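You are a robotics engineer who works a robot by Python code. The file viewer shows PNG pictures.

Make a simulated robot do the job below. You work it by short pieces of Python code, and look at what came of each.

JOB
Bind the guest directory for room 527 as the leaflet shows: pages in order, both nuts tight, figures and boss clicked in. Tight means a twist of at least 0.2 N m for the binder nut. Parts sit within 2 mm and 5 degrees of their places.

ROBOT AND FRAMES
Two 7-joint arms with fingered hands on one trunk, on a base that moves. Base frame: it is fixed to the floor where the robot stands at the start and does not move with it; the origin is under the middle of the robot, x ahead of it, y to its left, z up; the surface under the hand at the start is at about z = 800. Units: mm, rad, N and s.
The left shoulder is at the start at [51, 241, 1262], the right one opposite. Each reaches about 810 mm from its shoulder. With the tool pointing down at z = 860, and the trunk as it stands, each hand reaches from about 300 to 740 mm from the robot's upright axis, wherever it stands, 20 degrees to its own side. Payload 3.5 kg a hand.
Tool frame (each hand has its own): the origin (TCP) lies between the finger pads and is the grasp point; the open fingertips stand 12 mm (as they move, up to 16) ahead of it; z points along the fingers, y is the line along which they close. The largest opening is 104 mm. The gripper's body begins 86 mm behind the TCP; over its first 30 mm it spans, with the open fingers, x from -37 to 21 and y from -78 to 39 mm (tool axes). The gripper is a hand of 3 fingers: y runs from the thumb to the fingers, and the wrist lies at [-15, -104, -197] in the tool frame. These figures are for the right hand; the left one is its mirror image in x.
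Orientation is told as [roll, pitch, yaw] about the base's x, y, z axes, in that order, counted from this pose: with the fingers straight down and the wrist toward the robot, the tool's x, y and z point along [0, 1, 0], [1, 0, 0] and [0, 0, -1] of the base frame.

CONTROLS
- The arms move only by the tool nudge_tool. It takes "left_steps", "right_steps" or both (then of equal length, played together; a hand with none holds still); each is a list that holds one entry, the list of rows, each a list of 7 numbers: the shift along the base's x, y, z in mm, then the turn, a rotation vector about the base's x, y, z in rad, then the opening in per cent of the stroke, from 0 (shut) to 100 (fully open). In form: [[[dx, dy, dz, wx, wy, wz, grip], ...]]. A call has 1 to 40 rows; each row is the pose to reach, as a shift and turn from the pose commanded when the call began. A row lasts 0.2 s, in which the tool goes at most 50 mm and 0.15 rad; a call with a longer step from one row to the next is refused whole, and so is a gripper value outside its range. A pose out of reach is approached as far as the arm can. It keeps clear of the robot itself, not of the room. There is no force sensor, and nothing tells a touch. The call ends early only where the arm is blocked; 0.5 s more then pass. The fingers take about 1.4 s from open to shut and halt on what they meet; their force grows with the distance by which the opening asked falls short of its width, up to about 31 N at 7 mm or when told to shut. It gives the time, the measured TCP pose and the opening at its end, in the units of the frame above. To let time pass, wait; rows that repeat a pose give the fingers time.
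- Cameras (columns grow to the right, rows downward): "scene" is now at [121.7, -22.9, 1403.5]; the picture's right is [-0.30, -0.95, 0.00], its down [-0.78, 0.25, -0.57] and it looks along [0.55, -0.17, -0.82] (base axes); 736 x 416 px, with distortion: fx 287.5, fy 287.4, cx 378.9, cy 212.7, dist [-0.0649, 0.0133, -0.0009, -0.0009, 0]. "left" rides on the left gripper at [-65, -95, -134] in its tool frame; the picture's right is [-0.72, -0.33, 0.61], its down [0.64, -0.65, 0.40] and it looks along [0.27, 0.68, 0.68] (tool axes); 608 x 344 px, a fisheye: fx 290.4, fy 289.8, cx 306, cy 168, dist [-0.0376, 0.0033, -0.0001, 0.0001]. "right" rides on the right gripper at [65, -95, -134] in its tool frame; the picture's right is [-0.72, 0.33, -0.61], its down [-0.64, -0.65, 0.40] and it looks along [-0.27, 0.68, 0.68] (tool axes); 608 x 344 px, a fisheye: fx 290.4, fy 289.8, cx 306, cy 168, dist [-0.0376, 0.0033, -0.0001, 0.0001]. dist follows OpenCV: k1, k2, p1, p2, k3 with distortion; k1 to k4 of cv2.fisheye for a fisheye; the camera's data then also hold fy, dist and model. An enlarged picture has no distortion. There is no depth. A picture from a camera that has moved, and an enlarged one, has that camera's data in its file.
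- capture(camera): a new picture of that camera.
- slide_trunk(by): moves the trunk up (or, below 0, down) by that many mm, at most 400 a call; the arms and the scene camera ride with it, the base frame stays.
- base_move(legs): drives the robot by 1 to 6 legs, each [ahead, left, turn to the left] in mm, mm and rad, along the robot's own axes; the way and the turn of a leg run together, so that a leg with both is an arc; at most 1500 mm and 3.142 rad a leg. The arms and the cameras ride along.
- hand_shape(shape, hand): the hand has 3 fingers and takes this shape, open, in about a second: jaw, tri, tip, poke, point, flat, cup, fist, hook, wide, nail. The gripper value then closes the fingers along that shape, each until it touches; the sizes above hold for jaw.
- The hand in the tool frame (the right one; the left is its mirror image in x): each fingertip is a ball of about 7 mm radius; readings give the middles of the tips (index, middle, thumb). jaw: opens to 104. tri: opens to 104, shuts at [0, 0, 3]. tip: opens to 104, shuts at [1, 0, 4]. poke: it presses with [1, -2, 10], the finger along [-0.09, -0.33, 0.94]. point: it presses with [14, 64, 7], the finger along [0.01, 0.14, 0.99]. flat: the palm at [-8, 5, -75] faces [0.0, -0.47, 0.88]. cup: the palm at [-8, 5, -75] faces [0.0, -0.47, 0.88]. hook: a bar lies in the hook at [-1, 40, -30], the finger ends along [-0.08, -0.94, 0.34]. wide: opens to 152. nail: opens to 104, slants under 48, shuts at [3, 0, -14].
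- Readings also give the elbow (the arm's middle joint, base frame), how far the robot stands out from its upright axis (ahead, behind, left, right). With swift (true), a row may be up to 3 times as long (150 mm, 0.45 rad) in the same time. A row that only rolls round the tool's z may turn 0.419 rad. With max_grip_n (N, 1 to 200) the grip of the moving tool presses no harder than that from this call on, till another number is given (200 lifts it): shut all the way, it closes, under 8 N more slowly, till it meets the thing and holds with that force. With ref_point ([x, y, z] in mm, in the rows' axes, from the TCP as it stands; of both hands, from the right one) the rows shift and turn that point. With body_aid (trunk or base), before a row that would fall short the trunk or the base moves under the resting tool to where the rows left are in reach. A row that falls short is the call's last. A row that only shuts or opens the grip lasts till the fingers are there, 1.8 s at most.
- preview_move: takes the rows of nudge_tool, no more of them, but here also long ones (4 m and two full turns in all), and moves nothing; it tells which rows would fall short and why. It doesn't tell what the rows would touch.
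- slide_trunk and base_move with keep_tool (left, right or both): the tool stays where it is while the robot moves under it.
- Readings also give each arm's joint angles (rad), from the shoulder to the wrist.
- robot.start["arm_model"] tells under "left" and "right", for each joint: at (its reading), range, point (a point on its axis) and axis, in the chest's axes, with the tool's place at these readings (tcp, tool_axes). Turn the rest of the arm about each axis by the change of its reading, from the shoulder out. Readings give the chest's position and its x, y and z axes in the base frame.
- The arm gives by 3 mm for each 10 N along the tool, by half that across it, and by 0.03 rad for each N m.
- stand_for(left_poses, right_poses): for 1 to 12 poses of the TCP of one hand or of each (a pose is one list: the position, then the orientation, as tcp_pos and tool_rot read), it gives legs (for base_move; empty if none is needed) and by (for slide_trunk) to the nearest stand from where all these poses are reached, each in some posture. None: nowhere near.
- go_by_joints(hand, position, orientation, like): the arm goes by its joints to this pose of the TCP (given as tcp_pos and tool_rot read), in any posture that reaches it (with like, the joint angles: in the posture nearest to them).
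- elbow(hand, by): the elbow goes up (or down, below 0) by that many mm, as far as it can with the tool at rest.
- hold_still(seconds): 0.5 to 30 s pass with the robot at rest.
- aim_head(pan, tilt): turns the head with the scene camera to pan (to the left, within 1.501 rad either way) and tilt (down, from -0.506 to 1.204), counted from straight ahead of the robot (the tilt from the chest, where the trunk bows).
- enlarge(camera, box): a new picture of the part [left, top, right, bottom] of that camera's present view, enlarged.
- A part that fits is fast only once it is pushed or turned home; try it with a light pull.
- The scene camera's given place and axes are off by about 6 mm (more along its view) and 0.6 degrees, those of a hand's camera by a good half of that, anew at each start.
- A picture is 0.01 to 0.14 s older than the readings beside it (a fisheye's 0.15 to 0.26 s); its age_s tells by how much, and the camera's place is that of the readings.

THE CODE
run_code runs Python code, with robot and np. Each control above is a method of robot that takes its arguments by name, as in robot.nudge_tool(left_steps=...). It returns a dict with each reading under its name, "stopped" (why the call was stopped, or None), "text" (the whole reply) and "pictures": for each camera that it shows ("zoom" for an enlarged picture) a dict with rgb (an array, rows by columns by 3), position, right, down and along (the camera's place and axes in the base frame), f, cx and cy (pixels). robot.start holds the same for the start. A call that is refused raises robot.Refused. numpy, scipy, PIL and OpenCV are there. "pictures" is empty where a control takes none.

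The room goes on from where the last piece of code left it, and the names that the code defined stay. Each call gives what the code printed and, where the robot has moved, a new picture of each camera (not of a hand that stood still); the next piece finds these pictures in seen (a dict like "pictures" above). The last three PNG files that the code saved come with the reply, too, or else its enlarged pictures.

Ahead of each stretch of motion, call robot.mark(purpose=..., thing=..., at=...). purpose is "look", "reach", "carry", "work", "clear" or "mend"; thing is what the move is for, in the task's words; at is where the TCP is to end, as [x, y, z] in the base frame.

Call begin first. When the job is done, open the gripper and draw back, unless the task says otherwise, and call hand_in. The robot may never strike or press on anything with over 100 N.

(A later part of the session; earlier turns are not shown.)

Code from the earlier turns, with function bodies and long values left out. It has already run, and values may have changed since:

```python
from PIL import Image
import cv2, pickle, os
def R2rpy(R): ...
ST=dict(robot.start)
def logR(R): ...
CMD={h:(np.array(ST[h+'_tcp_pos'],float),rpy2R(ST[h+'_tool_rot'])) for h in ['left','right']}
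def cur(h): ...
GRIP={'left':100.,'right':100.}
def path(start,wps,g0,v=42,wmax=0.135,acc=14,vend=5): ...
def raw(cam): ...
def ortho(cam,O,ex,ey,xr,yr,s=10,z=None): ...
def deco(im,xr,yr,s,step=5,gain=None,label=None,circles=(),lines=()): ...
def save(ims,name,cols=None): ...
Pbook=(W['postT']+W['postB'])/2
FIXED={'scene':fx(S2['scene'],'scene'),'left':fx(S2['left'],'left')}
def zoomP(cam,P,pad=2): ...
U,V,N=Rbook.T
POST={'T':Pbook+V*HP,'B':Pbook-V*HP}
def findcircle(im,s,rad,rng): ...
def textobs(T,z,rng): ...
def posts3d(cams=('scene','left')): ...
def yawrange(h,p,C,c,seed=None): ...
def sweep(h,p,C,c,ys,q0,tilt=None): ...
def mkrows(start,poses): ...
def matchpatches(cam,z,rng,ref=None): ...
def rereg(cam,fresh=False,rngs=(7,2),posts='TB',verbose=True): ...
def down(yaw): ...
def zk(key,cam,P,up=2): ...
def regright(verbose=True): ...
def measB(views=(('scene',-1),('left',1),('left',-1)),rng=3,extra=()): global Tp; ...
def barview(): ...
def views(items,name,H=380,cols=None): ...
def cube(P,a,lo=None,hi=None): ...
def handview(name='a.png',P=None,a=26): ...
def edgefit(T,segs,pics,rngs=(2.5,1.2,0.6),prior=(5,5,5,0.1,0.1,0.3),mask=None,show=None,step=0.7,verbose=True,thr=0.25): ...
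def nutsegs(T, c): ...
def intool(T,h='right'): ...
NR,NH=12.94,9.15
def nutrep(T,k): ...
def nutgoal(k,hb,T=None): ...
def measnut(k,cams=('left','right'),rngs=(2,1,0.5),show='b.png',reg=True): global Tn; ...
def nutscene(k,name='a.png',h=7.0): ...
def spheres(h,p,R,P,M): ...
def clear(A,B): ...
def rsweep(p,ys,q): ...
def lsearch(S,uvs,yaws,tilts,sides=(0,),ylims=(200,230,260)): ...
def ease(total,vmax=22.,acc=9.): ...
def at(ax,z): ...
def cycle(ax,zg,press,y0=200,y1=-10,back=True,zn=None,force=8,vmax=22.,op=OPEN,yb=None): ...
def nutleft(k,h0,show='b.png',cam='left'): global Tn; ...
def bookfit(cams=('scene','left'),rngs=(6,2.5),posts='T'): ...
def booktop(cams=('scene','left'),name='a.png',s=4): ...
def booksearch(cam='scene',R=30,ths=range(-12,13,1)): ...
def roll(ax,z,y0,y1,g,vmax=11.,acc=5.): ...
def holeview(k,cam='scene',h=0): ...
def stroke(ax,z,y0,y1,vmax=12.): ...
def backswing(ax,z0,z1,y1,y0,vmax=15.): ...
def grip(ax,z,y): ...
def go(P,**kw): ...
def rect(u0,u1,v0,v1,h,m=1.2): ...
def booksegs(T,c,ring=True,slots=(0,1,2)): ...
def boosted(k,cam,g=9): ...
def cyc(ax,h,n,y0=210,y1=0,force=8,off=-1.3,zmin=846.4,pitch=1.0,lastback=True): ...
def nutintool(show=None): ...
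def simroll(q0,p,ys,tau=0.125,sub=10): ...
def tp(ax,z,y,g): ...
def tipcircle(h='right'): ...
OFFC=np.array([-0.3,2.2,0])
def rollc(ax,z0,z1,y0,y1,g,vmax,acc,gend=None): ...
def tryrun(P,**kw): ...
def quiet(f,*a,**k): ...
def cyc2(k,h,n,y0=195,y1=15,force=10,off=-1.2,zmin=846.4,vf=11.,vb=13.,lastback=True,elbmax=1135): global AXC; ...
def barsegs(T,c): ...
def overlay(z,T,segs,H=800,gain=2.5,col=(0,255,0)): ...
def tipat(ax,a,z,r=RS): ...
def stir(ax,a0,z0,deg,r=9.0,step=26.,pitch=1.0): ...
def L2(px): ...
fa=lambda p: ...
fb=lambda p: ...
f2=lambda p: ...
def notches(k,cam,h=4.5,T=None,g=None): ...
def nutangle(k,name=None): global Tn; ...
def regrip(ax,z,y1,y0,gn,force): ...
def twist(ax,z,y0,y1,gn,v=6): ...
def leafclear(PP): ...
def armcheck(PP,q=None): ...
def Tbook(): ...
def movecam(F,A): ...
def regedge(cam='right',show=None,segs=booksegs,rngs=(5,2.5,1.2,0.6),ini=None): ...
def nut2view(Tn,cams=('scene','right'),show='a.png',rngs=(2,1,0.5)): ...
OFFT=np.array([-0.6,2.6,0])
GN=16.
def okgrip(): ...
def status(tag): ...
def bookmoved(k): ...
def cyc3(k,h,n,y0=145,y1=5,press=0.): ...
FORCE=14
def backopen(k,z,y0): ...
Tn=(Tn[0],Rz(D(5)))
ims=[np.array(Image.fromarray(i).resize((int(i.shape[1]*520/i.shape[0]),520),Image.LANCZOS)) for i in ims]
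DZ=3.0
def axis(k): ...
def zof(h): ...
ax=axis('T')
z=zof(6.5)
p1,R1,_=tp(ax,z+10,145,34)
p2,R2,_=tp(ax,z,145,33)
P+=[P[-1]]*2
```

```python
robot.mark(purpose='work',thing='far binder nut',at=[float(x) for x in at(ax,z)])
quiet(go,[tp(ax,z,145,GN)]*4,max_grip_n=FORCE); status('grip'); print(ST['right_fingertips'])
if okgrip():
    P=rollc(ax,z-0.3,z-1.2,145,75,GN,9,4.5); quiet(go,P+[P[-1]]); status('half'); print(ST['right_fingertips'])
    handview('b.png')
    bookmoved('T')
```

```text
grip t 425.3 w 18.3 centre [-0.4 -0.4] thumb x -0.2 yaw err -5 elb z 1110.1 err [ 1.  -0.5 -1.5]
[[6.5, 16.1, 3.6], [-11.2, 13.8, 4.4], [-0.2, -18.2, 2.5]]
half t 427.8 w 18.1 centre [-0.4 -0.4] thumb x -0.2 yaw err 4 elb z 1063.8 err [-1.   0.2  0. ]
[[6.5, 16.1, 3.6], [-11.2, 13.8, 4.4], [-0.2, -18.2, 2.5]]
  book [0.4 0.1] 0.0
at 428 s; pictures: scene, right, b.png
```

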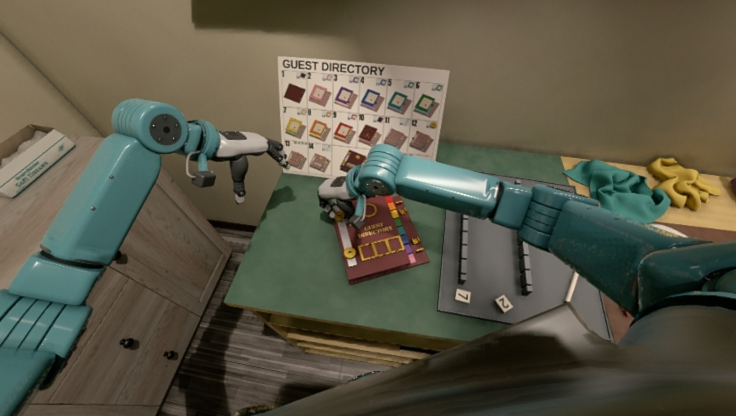

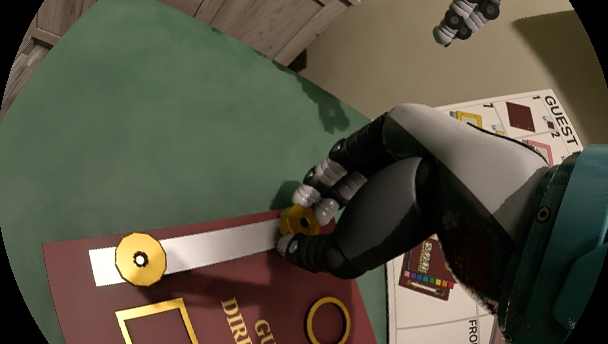

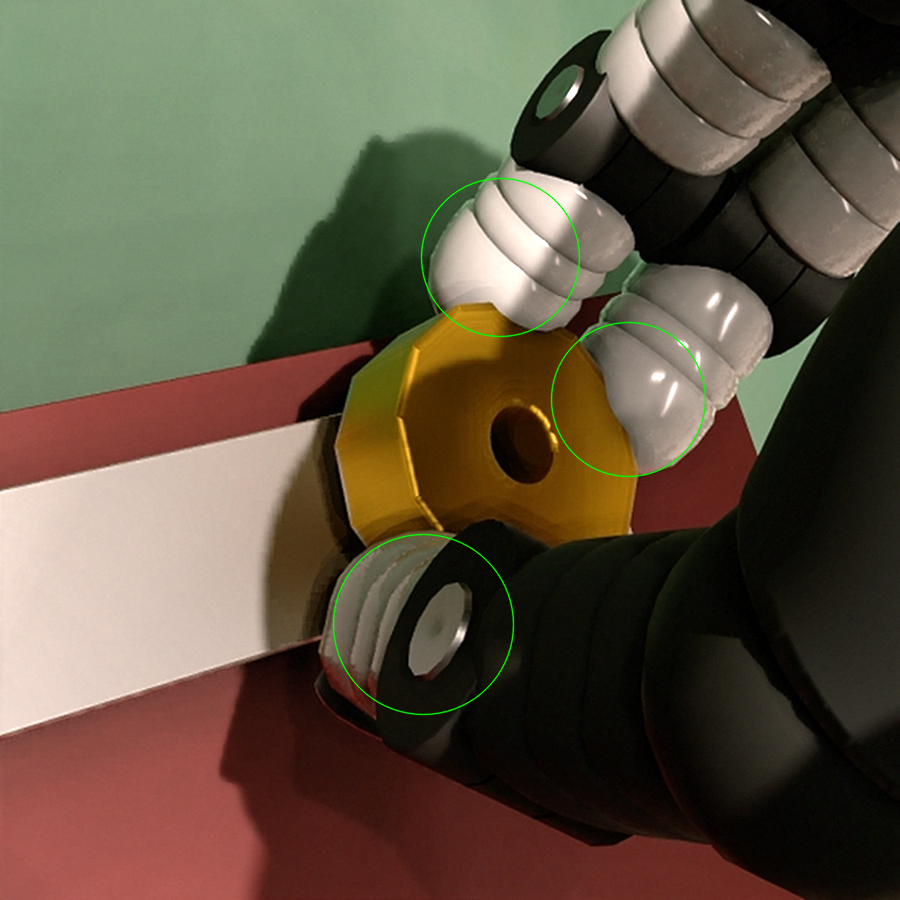

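```python
def backopen(k,z,y0,close=True):
    ax=axis(k); pa,Ra=CMD['right']; y1=np.degrees(R2rpy(Ra)[2]); zu=z+1.5
    if y1<-90: y1+=360
    P=[(pa+[0,0,0.5],Ra,38),(at(pa,zu),Ra,38),(at(pa,zu),Ra,38),tp(ax,zu,y1+5,38)]+rollc(ax,zu,zu,y1+5,y0,38,12,6,33); P+=[tp(ax,z,y0,33)]*2
    if close: P+=[tp(ax,z,y0,GN)]*4
    return quiet(go,P,max_grip_n=FORCE)
def fwd(k,z,y0,y1,press=1.0):
    dh=(y0-y1)/360; P=rollc(axis(k),z-0.3,z-dh-press,y0,y1,GN,9,4.5); quiet(go,P+[P[-1]]); status('turn')
    return okgrip() and abs(ST['right_fingertips'][2][0])<3
P=rollc(ax,z-1.2,z-1.5,75,5,GN,9,4.5); quiet(go,P+[P[-1]]); status('turn'); print(ST['right_fingertips'])
if okgrip():
    backopen('T',zof(6.3),145); status('grip'); bookmoved('T')
    save([holeview('T','scene',6.5)],'c.png'); handview('b.png')
```

```text
turn t 430.3 w 18.2 centre [-2.9 -1. ] thumb x 0.4 yaw err -4 elb z 1025.5 err [ 0.6 -0.6 -0.1]
[[6.1, 14.5, 4.3], [-11.4, 14.8, 4.3], [0.4, -18.7, 2.3]]
grip t 437.3 w 17.6 centre [-1.  -0.7] thumb x -0.4 yaw err -1 elb z 1113.4 err [-0.  -0.4 -0.4]
  book [ 0.1 -0.1] -0.03
scene parallax [0.04 0.71]
at 437 s; pictures: scene, right, c.png, b.png
```

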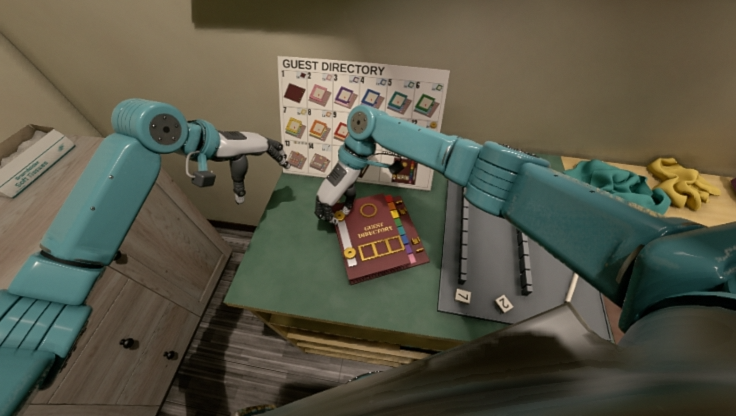

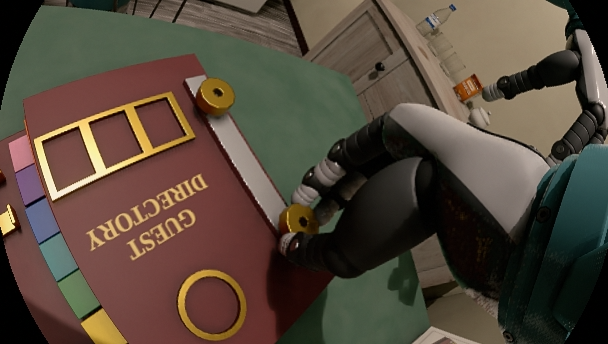

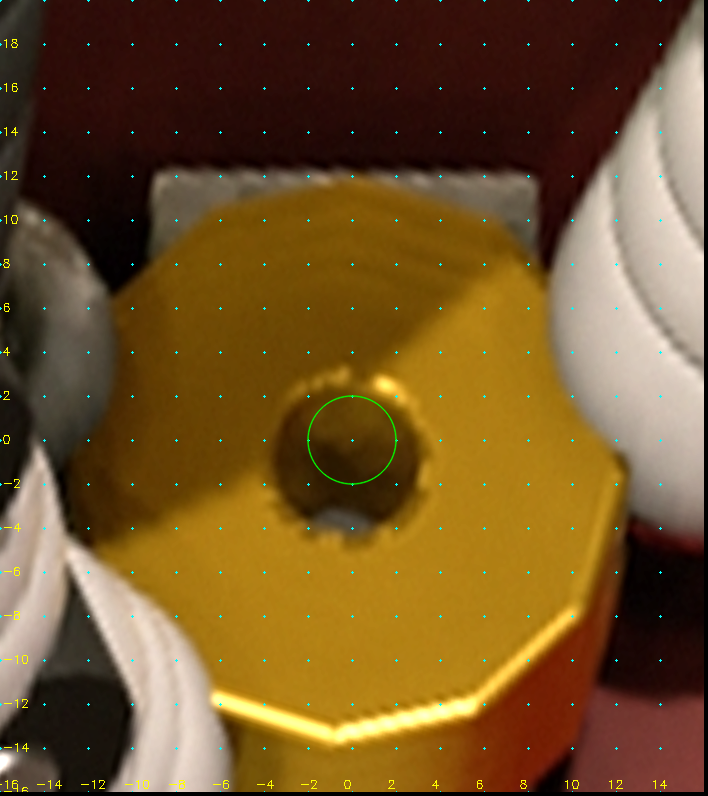

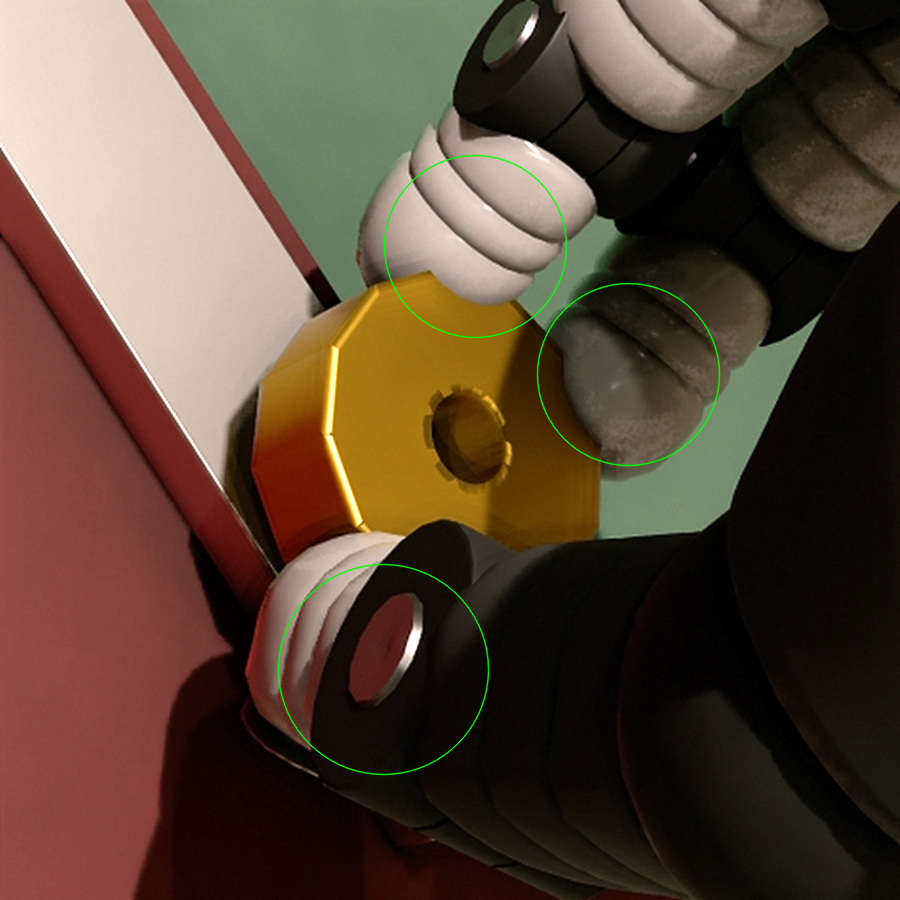

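```python
h=6.1; ims=[]
for i in range(3):
    if not fwd('T',zof(h),145,5,press=0.8): print('STOP'); break
    h-=140/360
    backopen('T',zof(h),145); status('grip')
    mv=bookmoved('T'); ims.append(holeview('T','scene',6.5)[100:650,100:600])
    if not okgrip() or mv: print('STOP'); break
print(h); save(ims,'c.png')
```

```text
turn t 441.4 w 18.0 centre [-3.5 -1. ] thumb x -1.0 yaw err -1 elb z 1029.7 err [ 0.4 -0.2  0.5]
grip t 448.5 w 18.0 centre [-1.   0.4] thumb x 0.0 yaw err -4 elb z 1118.7 err [ 1.2 -0.1 -1.2]
  book [-0.4  0.1] -0.01
scene parallax [0.04 0.71]
turn t 452.6 w 17.6 centre [ 0.1 -0.3] thumb x 0.0 yaw err -4 elb z 1032.3 err [-0.3 -0.5  1. ]
grip t 459.4 w 19.4 centre [-0.   0.6] thumb x 0.6 yaw err 3 elb z 1119.5 err [ 1.  -0.5 -0.1]
  book [0.3 0. ] -0.02
scene parallax [0.04 0.71]
turn t 463.5 w 19.5 centre [-0.1 -0.4] thumb x -0.4 yaw err -1 elb z 1039.8 err [-0.3 -0.1 -1.2]
grip t 470.5 w 19.4 centre [-0.6  0.8] thumb x -0.5 yaw err 1 elb z 1122.8 err [ 0.  -0.1 -1. ]
  book [ 0.3 -0.1] -0.03
scene parallax [0.04 0.71]
4.933333333333332
at 471 s; pictures: scene, c.png
```

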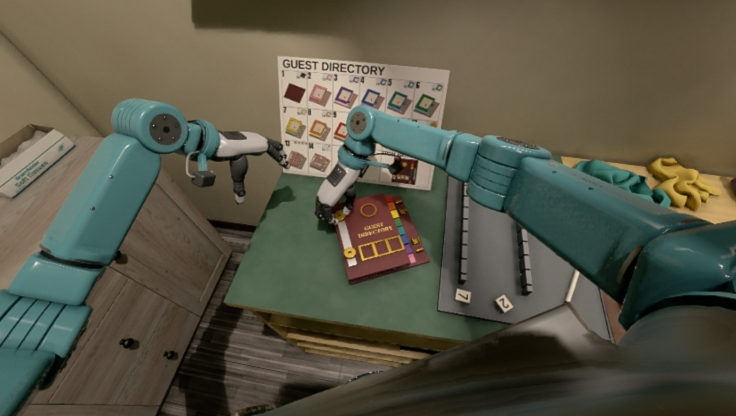

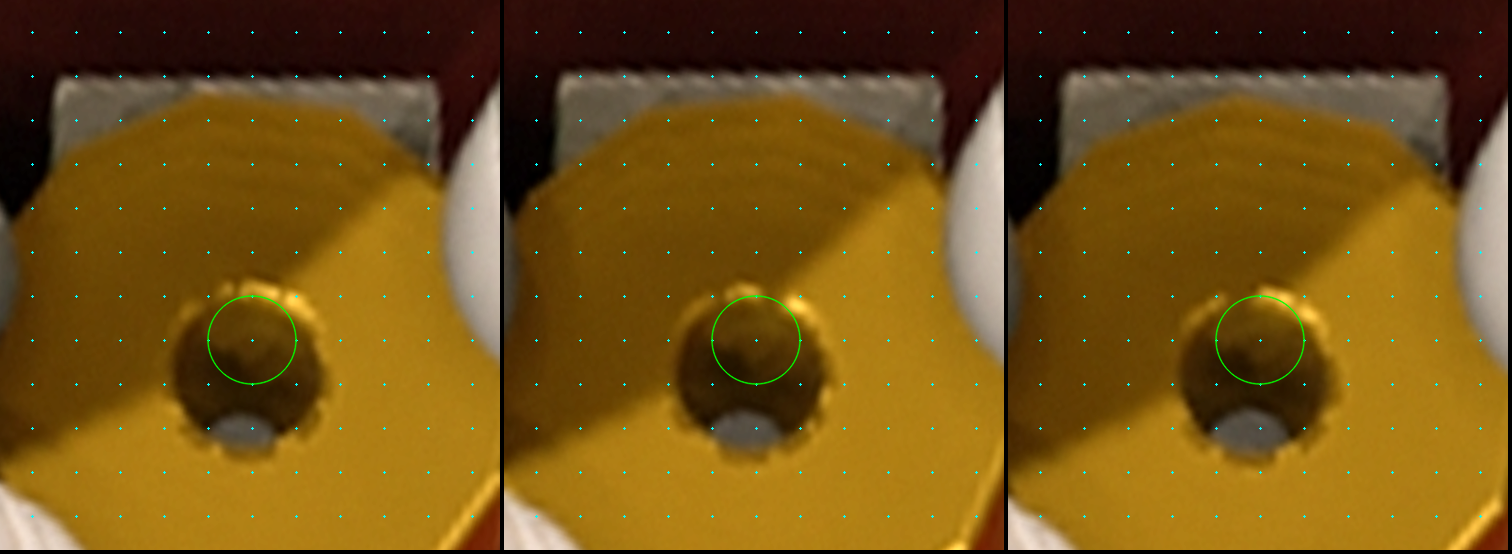

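```python
def loaded(t0):
    t=np.array(ST['right_fingertips']); e=logR(cur('right')[1]@CMD['right'][1].T)[2]*1000
    print('   dx tips',(t[:,0]-t0[:,0]).round(1),'dy',(t[:,1]-t0[:,1]).round(1))
    return (not okgrip()) or abs(t[2,0]-t0[2,0])>1.8 or e>11
def fwdparts(k,h,ys,press=0.3):
    t0=np.array(ST['right_fingertips'])
    for a,b in zip(ys[:-1],ys[1:]):
        dh=(a-b)/360; P=rollc(axis(k),zof(h)-press,zof(h-dh)-press,a,b,GN,9,4.5); quiet(go,P); h-=dh; status('turn to %g h %.2f'%(b,h))
        if loaded(t0): return h,b,True
    return h,b,False
h=4.85
h,y,hit=fwdparts('T',h,[145,75,5])
if not hit:
    backopen('T',zof(h),145); status('grip'); mv=bookmoved('T'); save([holeview('T','scene',4.5)],'c.png')
    if okgrip() and not mv:
        h,y,hit=fwdparts('T',h,[145,100,55,5])
print(h,y,hit); handview('b.png');
```

```text
turn to 75 h 4.66 t 472.8 w 18.4 centre [-0.8  0.4] thumb x -0.5 yaw err 3 elb z 1093.9 err [ 0.2 -0.1 -0.5]
   dx tips [-0.7  0.   0. ] dy [-0.6 -0.7  0. ]
turn to 5 h 4.46 t 475.1 w 16.9 centre [-0.1 -1. ] thumb x 0.2 yaw err -3 elb z 1042.3 err [ 0.5 -0.8  0.5]
   dx tips [0.6 0.5 0.7] dy [-1.1 -0.9 -2.6]
grip t 482.2 w 18.9 centre [-0.   1.6] thumb x -0.4 yaw err 3 elb z 1123.0 err [ 1.4 -0.4 -0.5]
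  book [-0.2  0.1] 0.0
scene parallax [0.04 0.71]
turn to 100 h 4.34 t 483.9 w 20.4 centre [-1.5  1. ] thumb x -0.4 yaw err 3 elb z 1118.4 err [ 1.3 -1.  -0.2]
   dx tips [-0.4  0.   0. ] dy [-1.5  0.   0. ]
turn to 55 h 4.21 t 485.5 w 19.2 centre [-0.  1.] thumb x -0.4 yaw err 2 elb z 1078.4 err [ 1.2 -1.8  0.2]
   dx tips [0.4 0.8 0. ] dy [-1.4 -0.7  0. ]
turn to 5 h 4.07 t 487.4 w 19.2 centre [-0.8  0.5] thumb x -0.5 yaw err 0 elb z 1047.6 err [-1.3  0.1 -0.7]
   dx tips [ 0.4  1.  -0.1] dy [-1.4  0.5 -1.2]
4.072222222222221 5 False
at 487 s; pictures: scene, right, c.png, b.png
```

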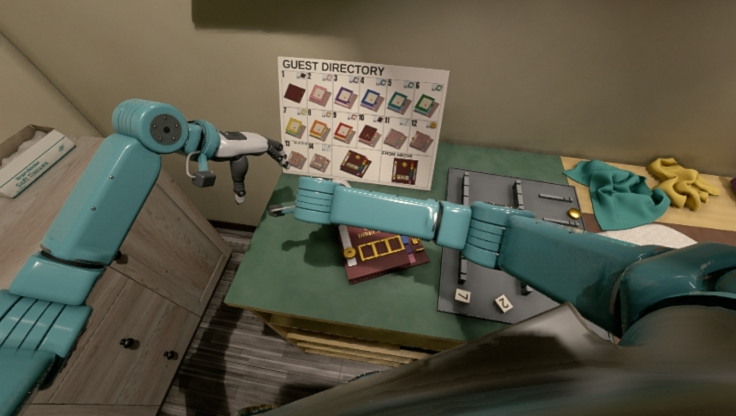

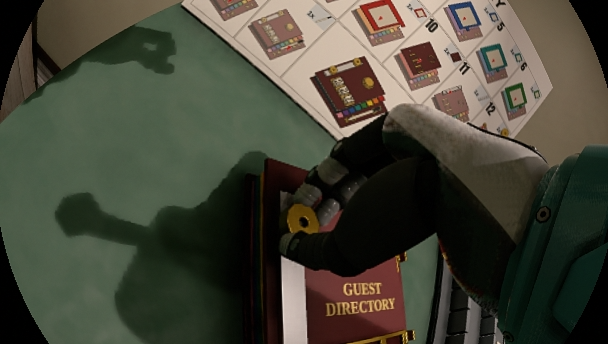

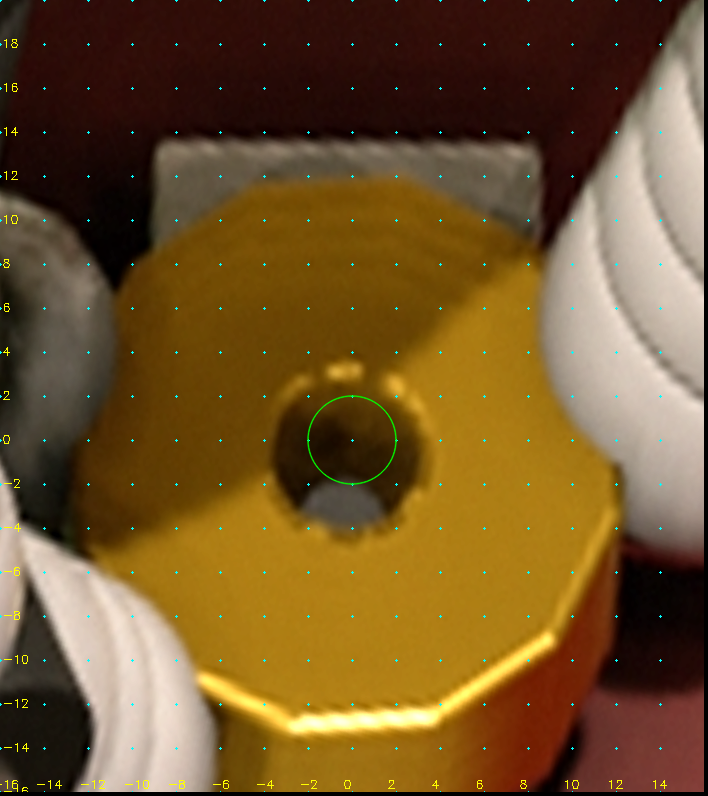

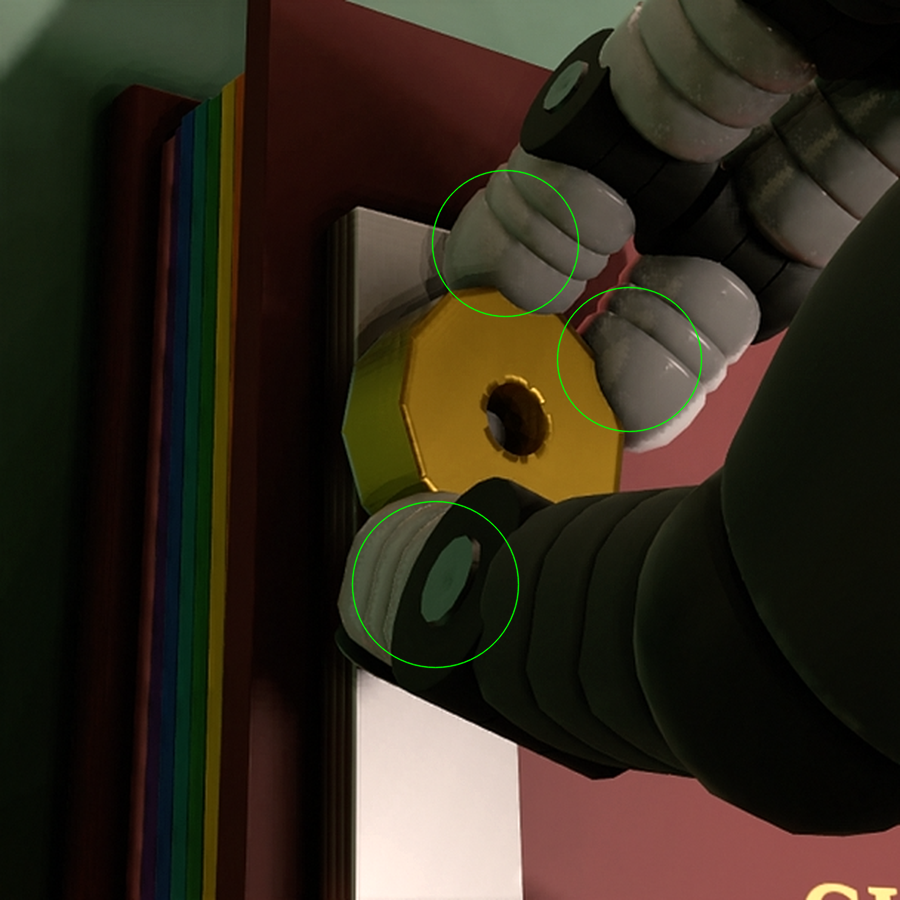

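```python
def zof(h): return max(848.6+h+DZ,855.5)
def runto(k,h,n,ys=(145,100,55,5)):
    ims=[]; y=None; hit=False
    for i in range(n):
        backopen(k,zof(h),ys[0]); status('grip'); mv=bookmoved(k); ims.append(holeview(k,'scene',3)[100:650,100:600])
        if not okgrip() or mv: print('STOP'); hit=None; break
        h,y,hit=fwdparts(k,h,list(ys))
        if hit: break
    save(ims,'c.png'); handview('b.png'); print(h,y,hit); return h,y,hit
h,y,hit=runto('T',h,3)
```

```text
grip t 493.8 w 19.7 centre [-1.2  1.4] thumb x -0.4 yaw err -3 elb z 1126.6 err [ 0.7  0.6 -0.4]
  book [0.1 0.1] -0.03
scene parallax [0.04 0.7 ]
turn to 100 h 3.95 t 495.4 w 19.7 centre [0.  0.5] thumb x 0.1 yaw err -1 elb z 1123.8 err [-0.1 -1.5 -0.9]
   dx tips [ 0.3 -0.8  0.5] dy [-0.1 -2.  -1.2]
turn to 55 h 3.82 t 496.9 w 19.4 centre [-0.3  0.4] thumb x 0.1 yaw err 1 elb z 1086.9 err [-0.1 -2.1 -0.6]
   dx tips [ 1.1 -0.8  0.5] dy [-0.9 -2.  -1.2]
turn to 5 h 3.68 t 498.7 w 19.6 centre [-0.4  0.1] thumb x -0.1 yaw err -6 elb z 1056.6 err [-0.6 -1.8 -0.8]
   dx tips [ 0.  -0.8  0.3] dy [-0.5 -2.  -1.6]
grip t 505.2 w 19.5 centre [-0.7  0.4] thumb x -0.1 yaw err -4 elb z 1129.4 err [ 0.1 -1.3 -0.8]
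  book [ 0.2 -0. ] -0.03
scene parallax [0.04 0.7 ]
turn to 100 h 3.56 t 506.8 w 18.7 centre [-0.7  0.4] thumb x -0.1 yaw err 4 elb z 1131.2 err [-0.1 -1.3 -0.8]
   dx tips [0. 0. 0.] dy [0. 0. 0.]
turn to 55 h 3.43 t 508.4 w 19.5 centre [-1.2 -0.1] thumb x -0.1 yaw err -5 elb z 1096.3 err [-0.  -1.6 -0.9]
   dx tips [ 0.4 -0.8  0. ] dy [-1.3 -1.3  0. ]
turn to 5 h 3.29 t 510.2 w 17.7 centre [-2.  -0.7] thumb x -0.6 yaw err -1 elb z 1062.1 err [-0.2  0.5 -1.1]
   dx tips [ 0.4  0.9 -0.5] dy [-1.3  0.7 -1.4]
grip t 516.7 w 20.2 centre [-1.6  1.9] thumb x -0.3 yaw err 2 elb z 1133.7 err [ 1.9 -1.1 -0.6]
  book [-0.2  0.2] 0.01
scene parallax [0.04 0.7 ]
turn to 100 h 3.17 t 518.3 w 19.8 centre [-0.2  0.9] thumb x 0.5 yaw err 3 elb z 1141.5 err [ 0.9 -1.  -0.4]
   dx tips [ 1.7 -0.4  0.8] dy [-0.2 -1.2 -1.8]
turn to 55 h 3.04 t 519.9 w 19.5 centre [-1.4  0.6] thumb x -0.5 yaw err 6 elb z 1105.5 err [-0.2 -1.  -0.7]
   dx tips [ 0.3 -0.4 -0.2] dy [-0.9 -1.2 -1.7]
turn to 5 h 2.91 t 521.7 w 19.2 centre [-5.2  0.3] thumb x 2.2 yaw err 7 elb z 1071.5 err [0.1 1.8 0.5]
   dx tips [ 0.8 -1.2  2.5] dy [-2.6  1.3 -1.5]
2.9055555555555546 5 True
at 522 s; pictures: scene, c.png, b.png
```

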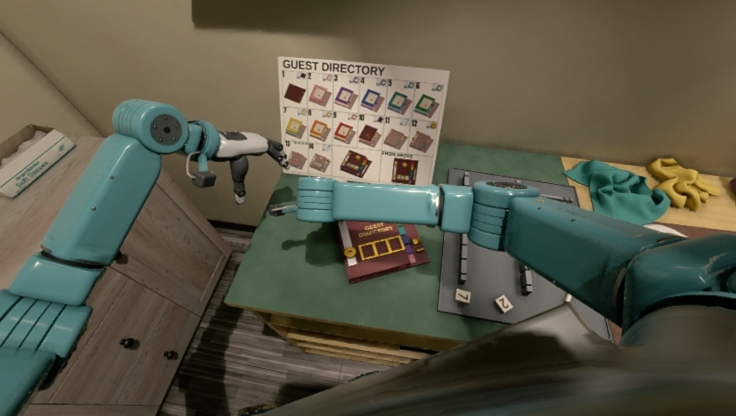

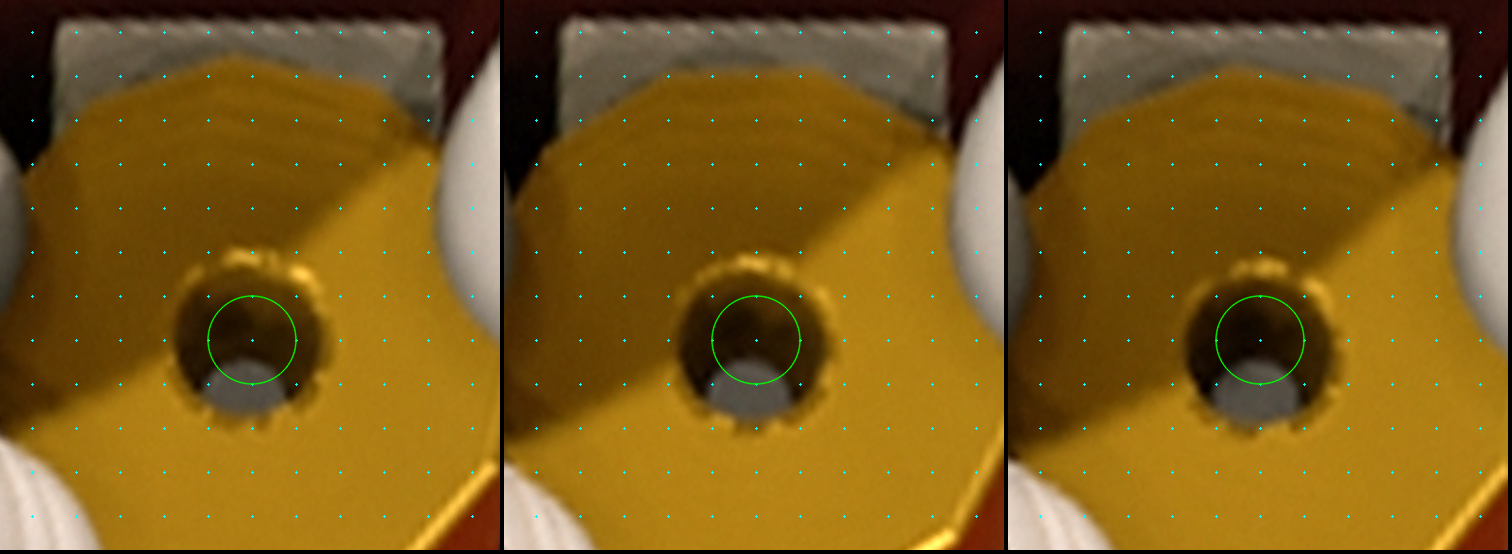

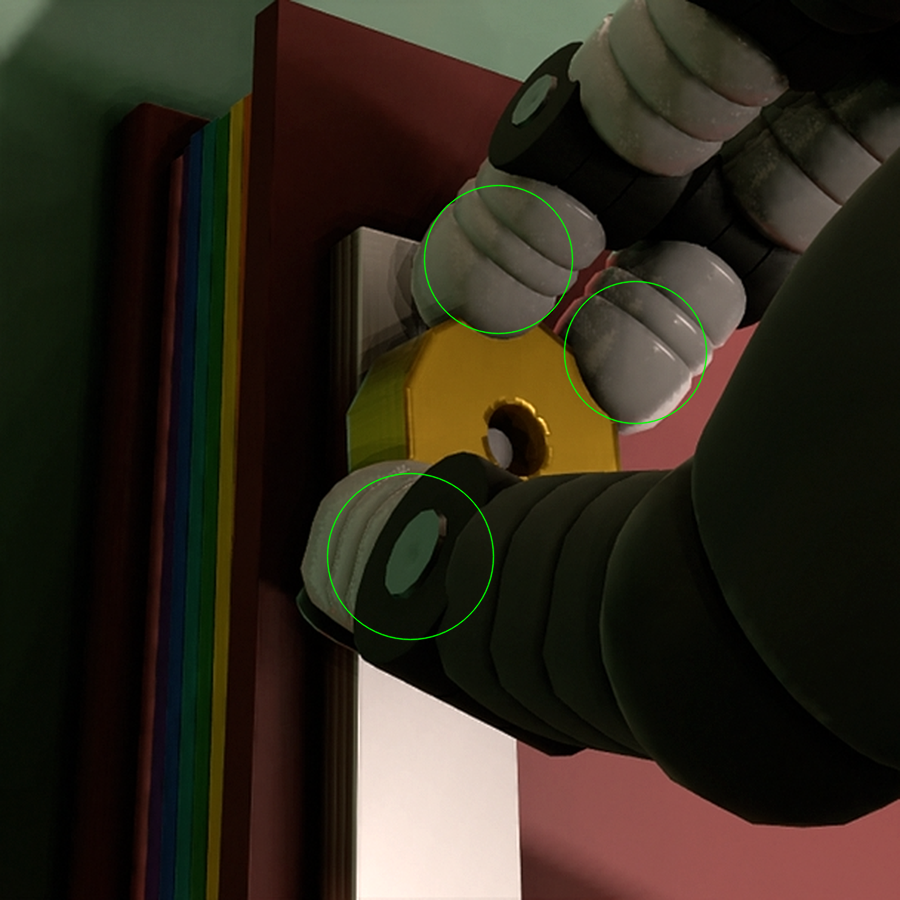

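```python
print(ST['right_fingertips'], cur('right')[0], CMD['right'][0])
B0=POST['T'].copy()
bookfit(cams=('left','scene'),rngs=(5,2))
print(POST['T']-B0)
im=nutangle('T')
views([('left',cube(POST['T'],22,-14,12)),('right',cube(POST['T'],22,-14,12))],'b.png',H=700)
```

```text
[[6.4, 14.4, 2.6], [-11.6, 17.4, 3.3], [2.2, -16.3, 3.2]] [510.4 117.5 855.7] [510.29 115.68 855.2 ]
7 du,dv,deg [1.71 1.11] -0.77 res [0.54 0.35 0.2  0.07 0.18 0.09 0.19]
7 du,dv,deg [0.02 0.03] -0.02 res [0.54 0.36 0.14 0.06 0.14 0.09 0.18]
Pbook [470.97  84.59 848.58] yaw 32.19 B [428.74  58.01 848.58] T [513.21 111.17 848.58]
[ 2.27 -1.41  0.  ]
corner rel. book 17.1 quality 0.29 nut in tool [-3.2 -1.2  2.6]
at 522 s; pictures: b.png
```

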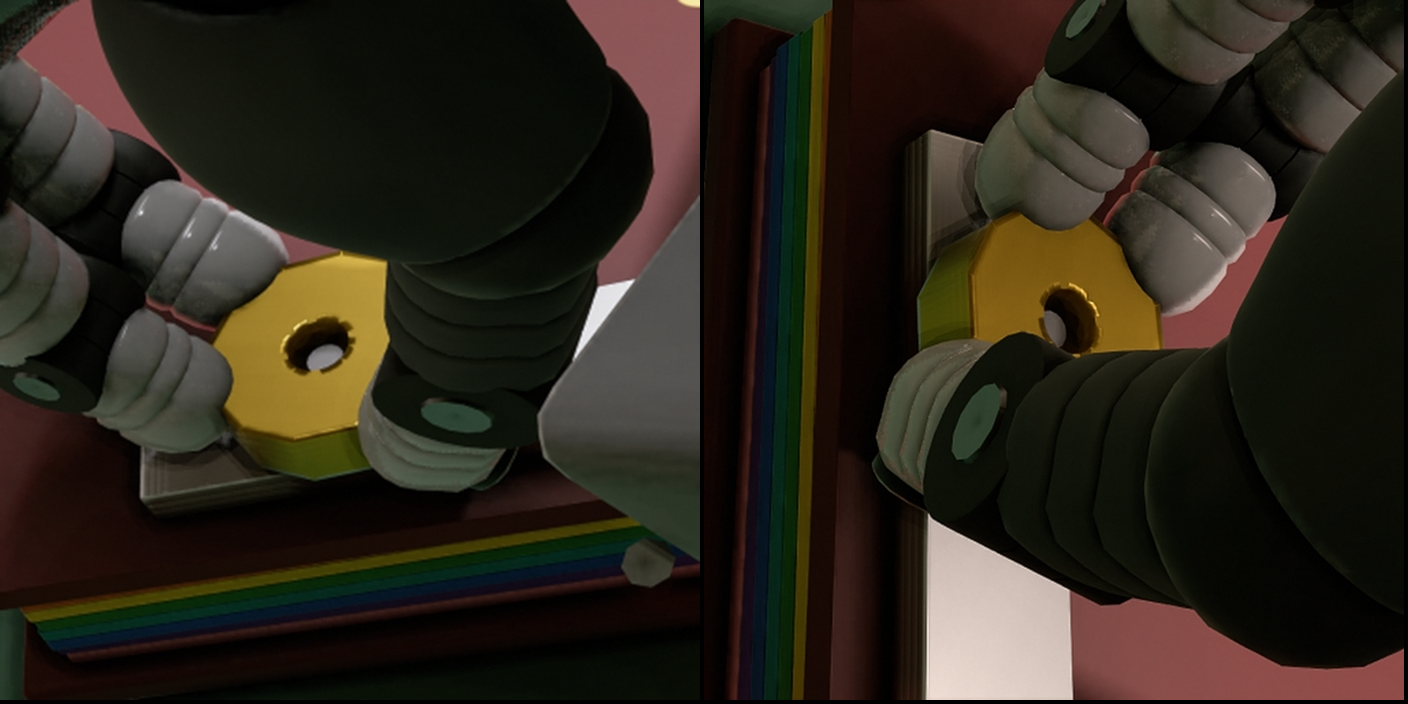

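```python
backopen('T',855.3,150,close=False); status('open'); bookmoved('T')
def nutrel(k,h,cam='scene',show=None):
    O=POST[k]+[0,0,h]; z=zoomP(cam,cube(O,16,-4,4)); im=ortho(cam,O,U,V,(-15,15),(-15,15),20,z); x,y=findcircle(im,20,12.6,3); O=O+U*x+V*y
    im=ortho(cam,O,U,V,(-15,15),(-15,15),20,z); I=cv2.GaussianBlur(np.log(im.astype(np.float32)+8),(0,0),2); gx=cv2.Sobel(I,cv2.CV_32F,1,0); gy=-cv2.Sobel(I,cv2.CV_32F,0,1)
    yy,xx=np.mgrid[:600,:600]; xx=(xx-299.5)/20; yy=(299.5-yy)/20; rr=np.hypot(xx,yy); m=(rr>11.6)&(rr<13.4); ang=np.arctan2(gy,gx); w=np.hypot(gx,gy)*m[...,None]*(np.abs(np.cos(ang-np.arctan2(yy,xx)[...,None]))>0.95)
    s=(w**2*np.exp(12j*ang)).sum(); a=(np.degrees(np.angle(s))/12+15)%30
    print(cam,'corner rel. book',round(a,1),'quality',round(abs(s)/(w**2).sum(),2),'centre',round(x,2),round(y,2))
    return deco(im,(-15,15),(-15,15),20,100)
i1=nutrel('T',3); i2=nutangle('T'); save([i1,i2,holeview('T','scene',3)[100:700,50:650]],'c.png'); nutintool()
```

```text
open t 526.6 w 33.9 centre [-1.4 -0.1] thumb x -0.1 yaw err -1 elb z 1137.8 err [-0.3  0.1  0.2]
  book [-0.2  0.8] 0.15
scene corner rel. book 17.7 quality 0.38 centre -0.18 -0.52
corner rel. book 18.5 quality 0.63 nut in tool [-0.1 -1.2  2.4]
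scene parallax [0.04 0.71]
edgefit n [142] inl 0.8 med 0.079
in tool [-1.27  0.29  3.86] tilt(deg) about tool x,y [0.77 1.7 ] corner dir -9.3
at 527 s; pictures: scene, right, c.png
```

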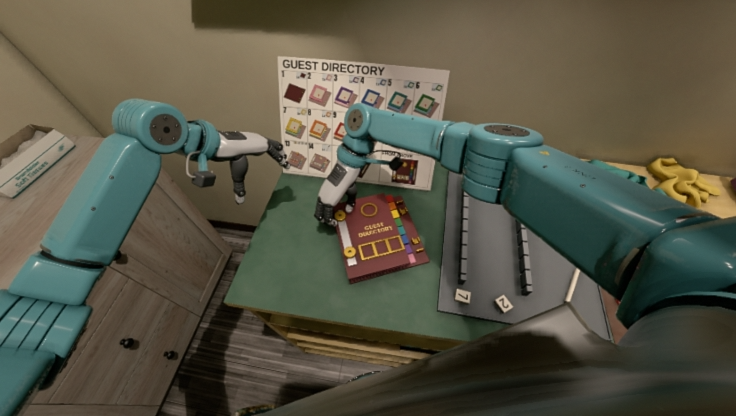

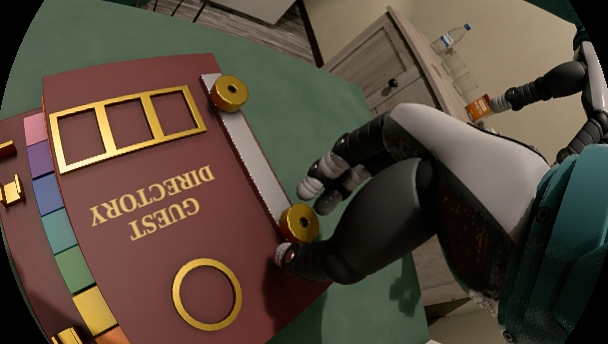

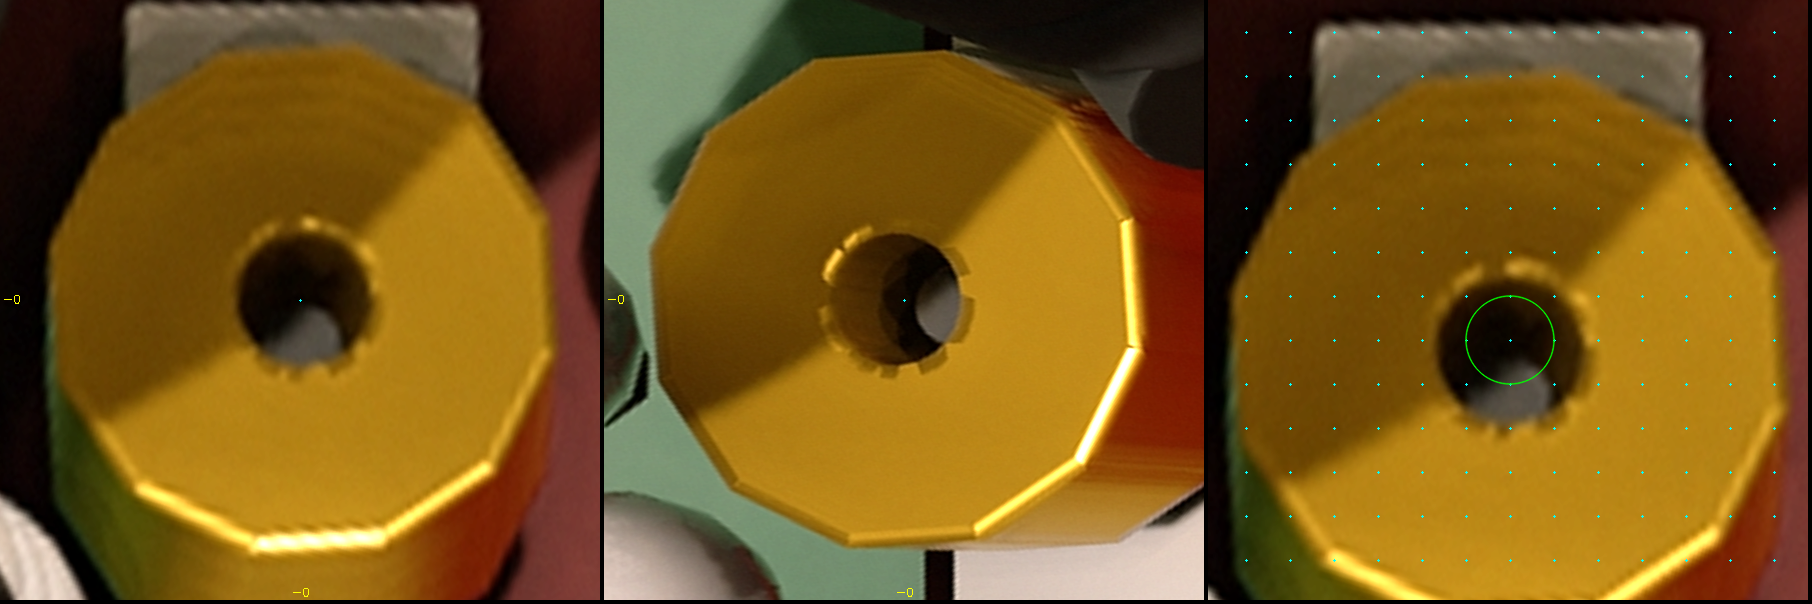

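```python
ax=axis('T'); z=854.4
quiet(go,[tp(ax,z,150,33)]+[tp(ax,z,150,12.5)]*5,max_grip_n=28); status('grip'); print(ST['right_fingertips']); t0=np.array(ST['right_fingertips'])
ims=[nutangle('T')]
P=rollc(ax,z,z,150,136,12.5,5,2.5); quiet(go,P+[P[-1]]); status('twist'); loaded(t0); bookmoved('T')
ims.append(nutangle('T')); ims.append(nutrel('T',3)); save(ims,'c.png')
```

```text
grip t 528.9 w 17.8 centre [-1.5 -0. ] thumb x 1.3 yaw err -3 elb z 1139.2 err [ 1.   0.9 -1.4]
[[5.6, 16.0, 4.0], [-11.1, 14.6, 3.7], [1.3, -17.3, 3.0]]
corner rel. book 18.7 quality 0.66 nut in tool [ 0.6 -0.2 -0.1]
twist t 530.4 w 16.3 centre [-2.3  0.8] thumb x -1.4 yaw err 3 elb z 1135.4 err [ 0.3 -1.1 -1.4]
   dx tips [ 0.2  0.  -2.7] dy [-1.   0.   1.7]
  book [0.  0.3] 0.0
corner rel. book 18.3 quality 0.69 nut in tool [-1.2  0.7 -0.1]
scene corner rel. book 17.6 quality 0.35 centre -0.08 -0.82
at 530 s; pictures: scene, right, c.png
```

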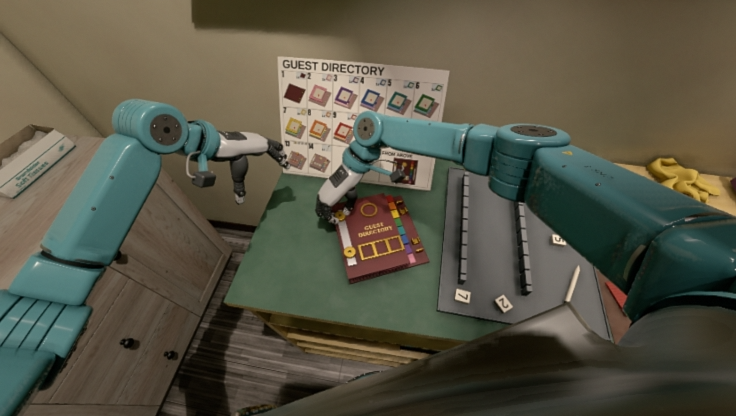

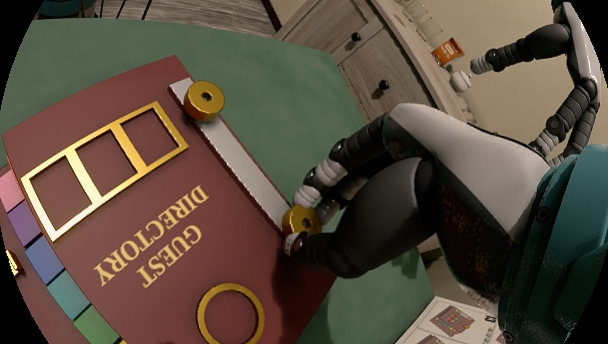

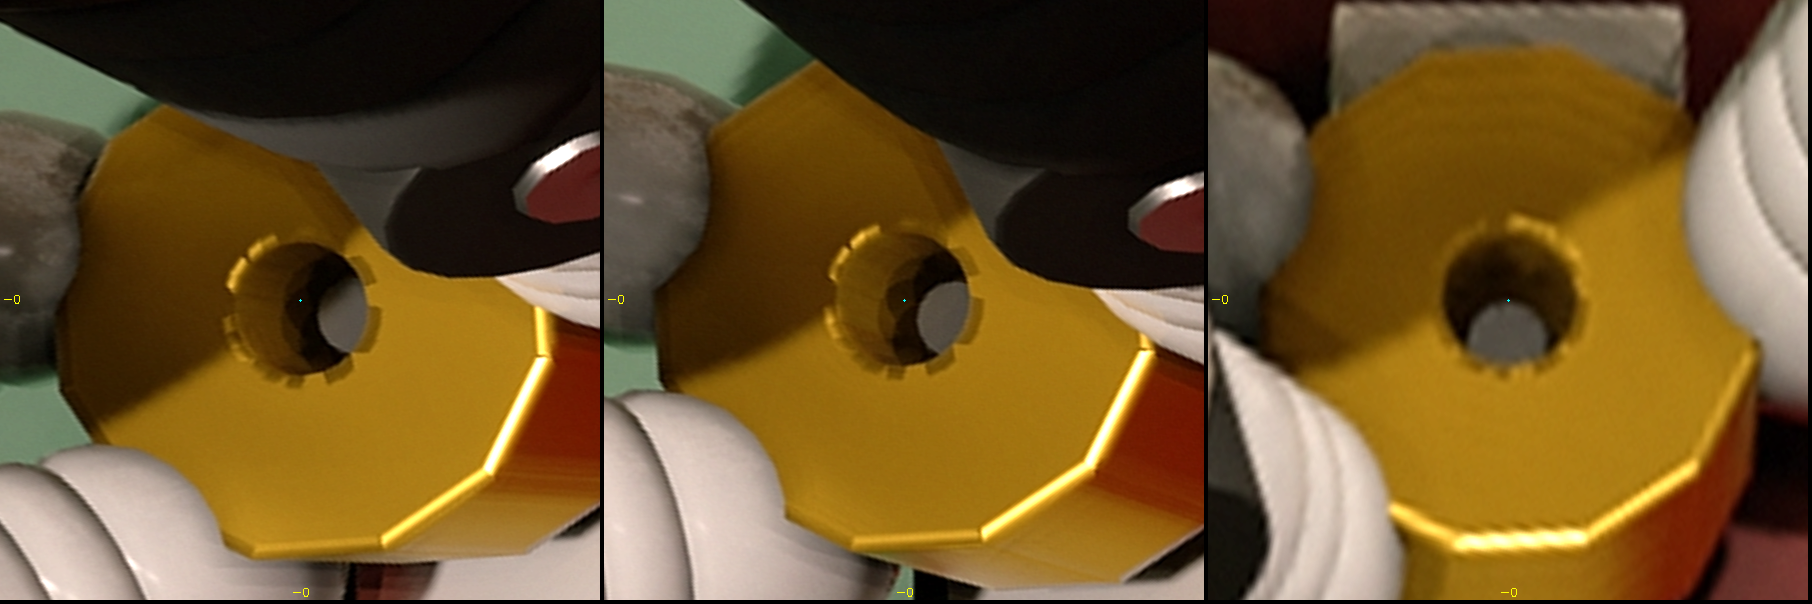

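```python
ims=[]
for a,b in ((136,129),(129,122)):
    P=rollc(ax,z,z,a,b,12.5,4,2.5); quiet(go,P+[P[-1]]); status('twist %g'%b); loaded(t0); mv=bookmoved('T')
    print('  rot err',(logR(cur('right')[1]@CMD['right'][1].T)*1000).round(0))
    ims.append(nutangle('T'))
    if mv or not okgrip(): break
ims.append(nutrel('T',3)); save(ims,'c.png')
```

```text
twist 129 t 531.3 w 16.6 centre [-2.3  0.8] thumb x -1.4 yaw err 12 elb z 1130.7 err [ 0.2 -1.1 -1.3]
   dx tips [ 0.2  0.  -2.7] dy [-1.   0.   1.7]
  book [ 0. -0.] -0.01
  rot err [-2.  1. 12.]
corner rel. book 14.4 quality 0.73 nut in tool [ 0.  -0.6  0. ]
twist 122 t 532.3 w 16.8 centre [-2.3  0.6] thumb x -0.5 yaw err 13 elb z 1138.5 err [-1.4 -1.7 -0.9]
   dx tips [ 0.2  0.  -1.8] dy [-1.   0.   1.4]
  book [ 0.1 -0.1] -0.03
  rot err [-3.  3. 13.]
corner rel. book 9.1 quality 0.7 nut in tool [-2.2 -1.   0.4]
scene corner rel. book 7.7 quality 0.36 centre 0.18 -0.78
at 532 s; pictures: scene, right, c.png
```

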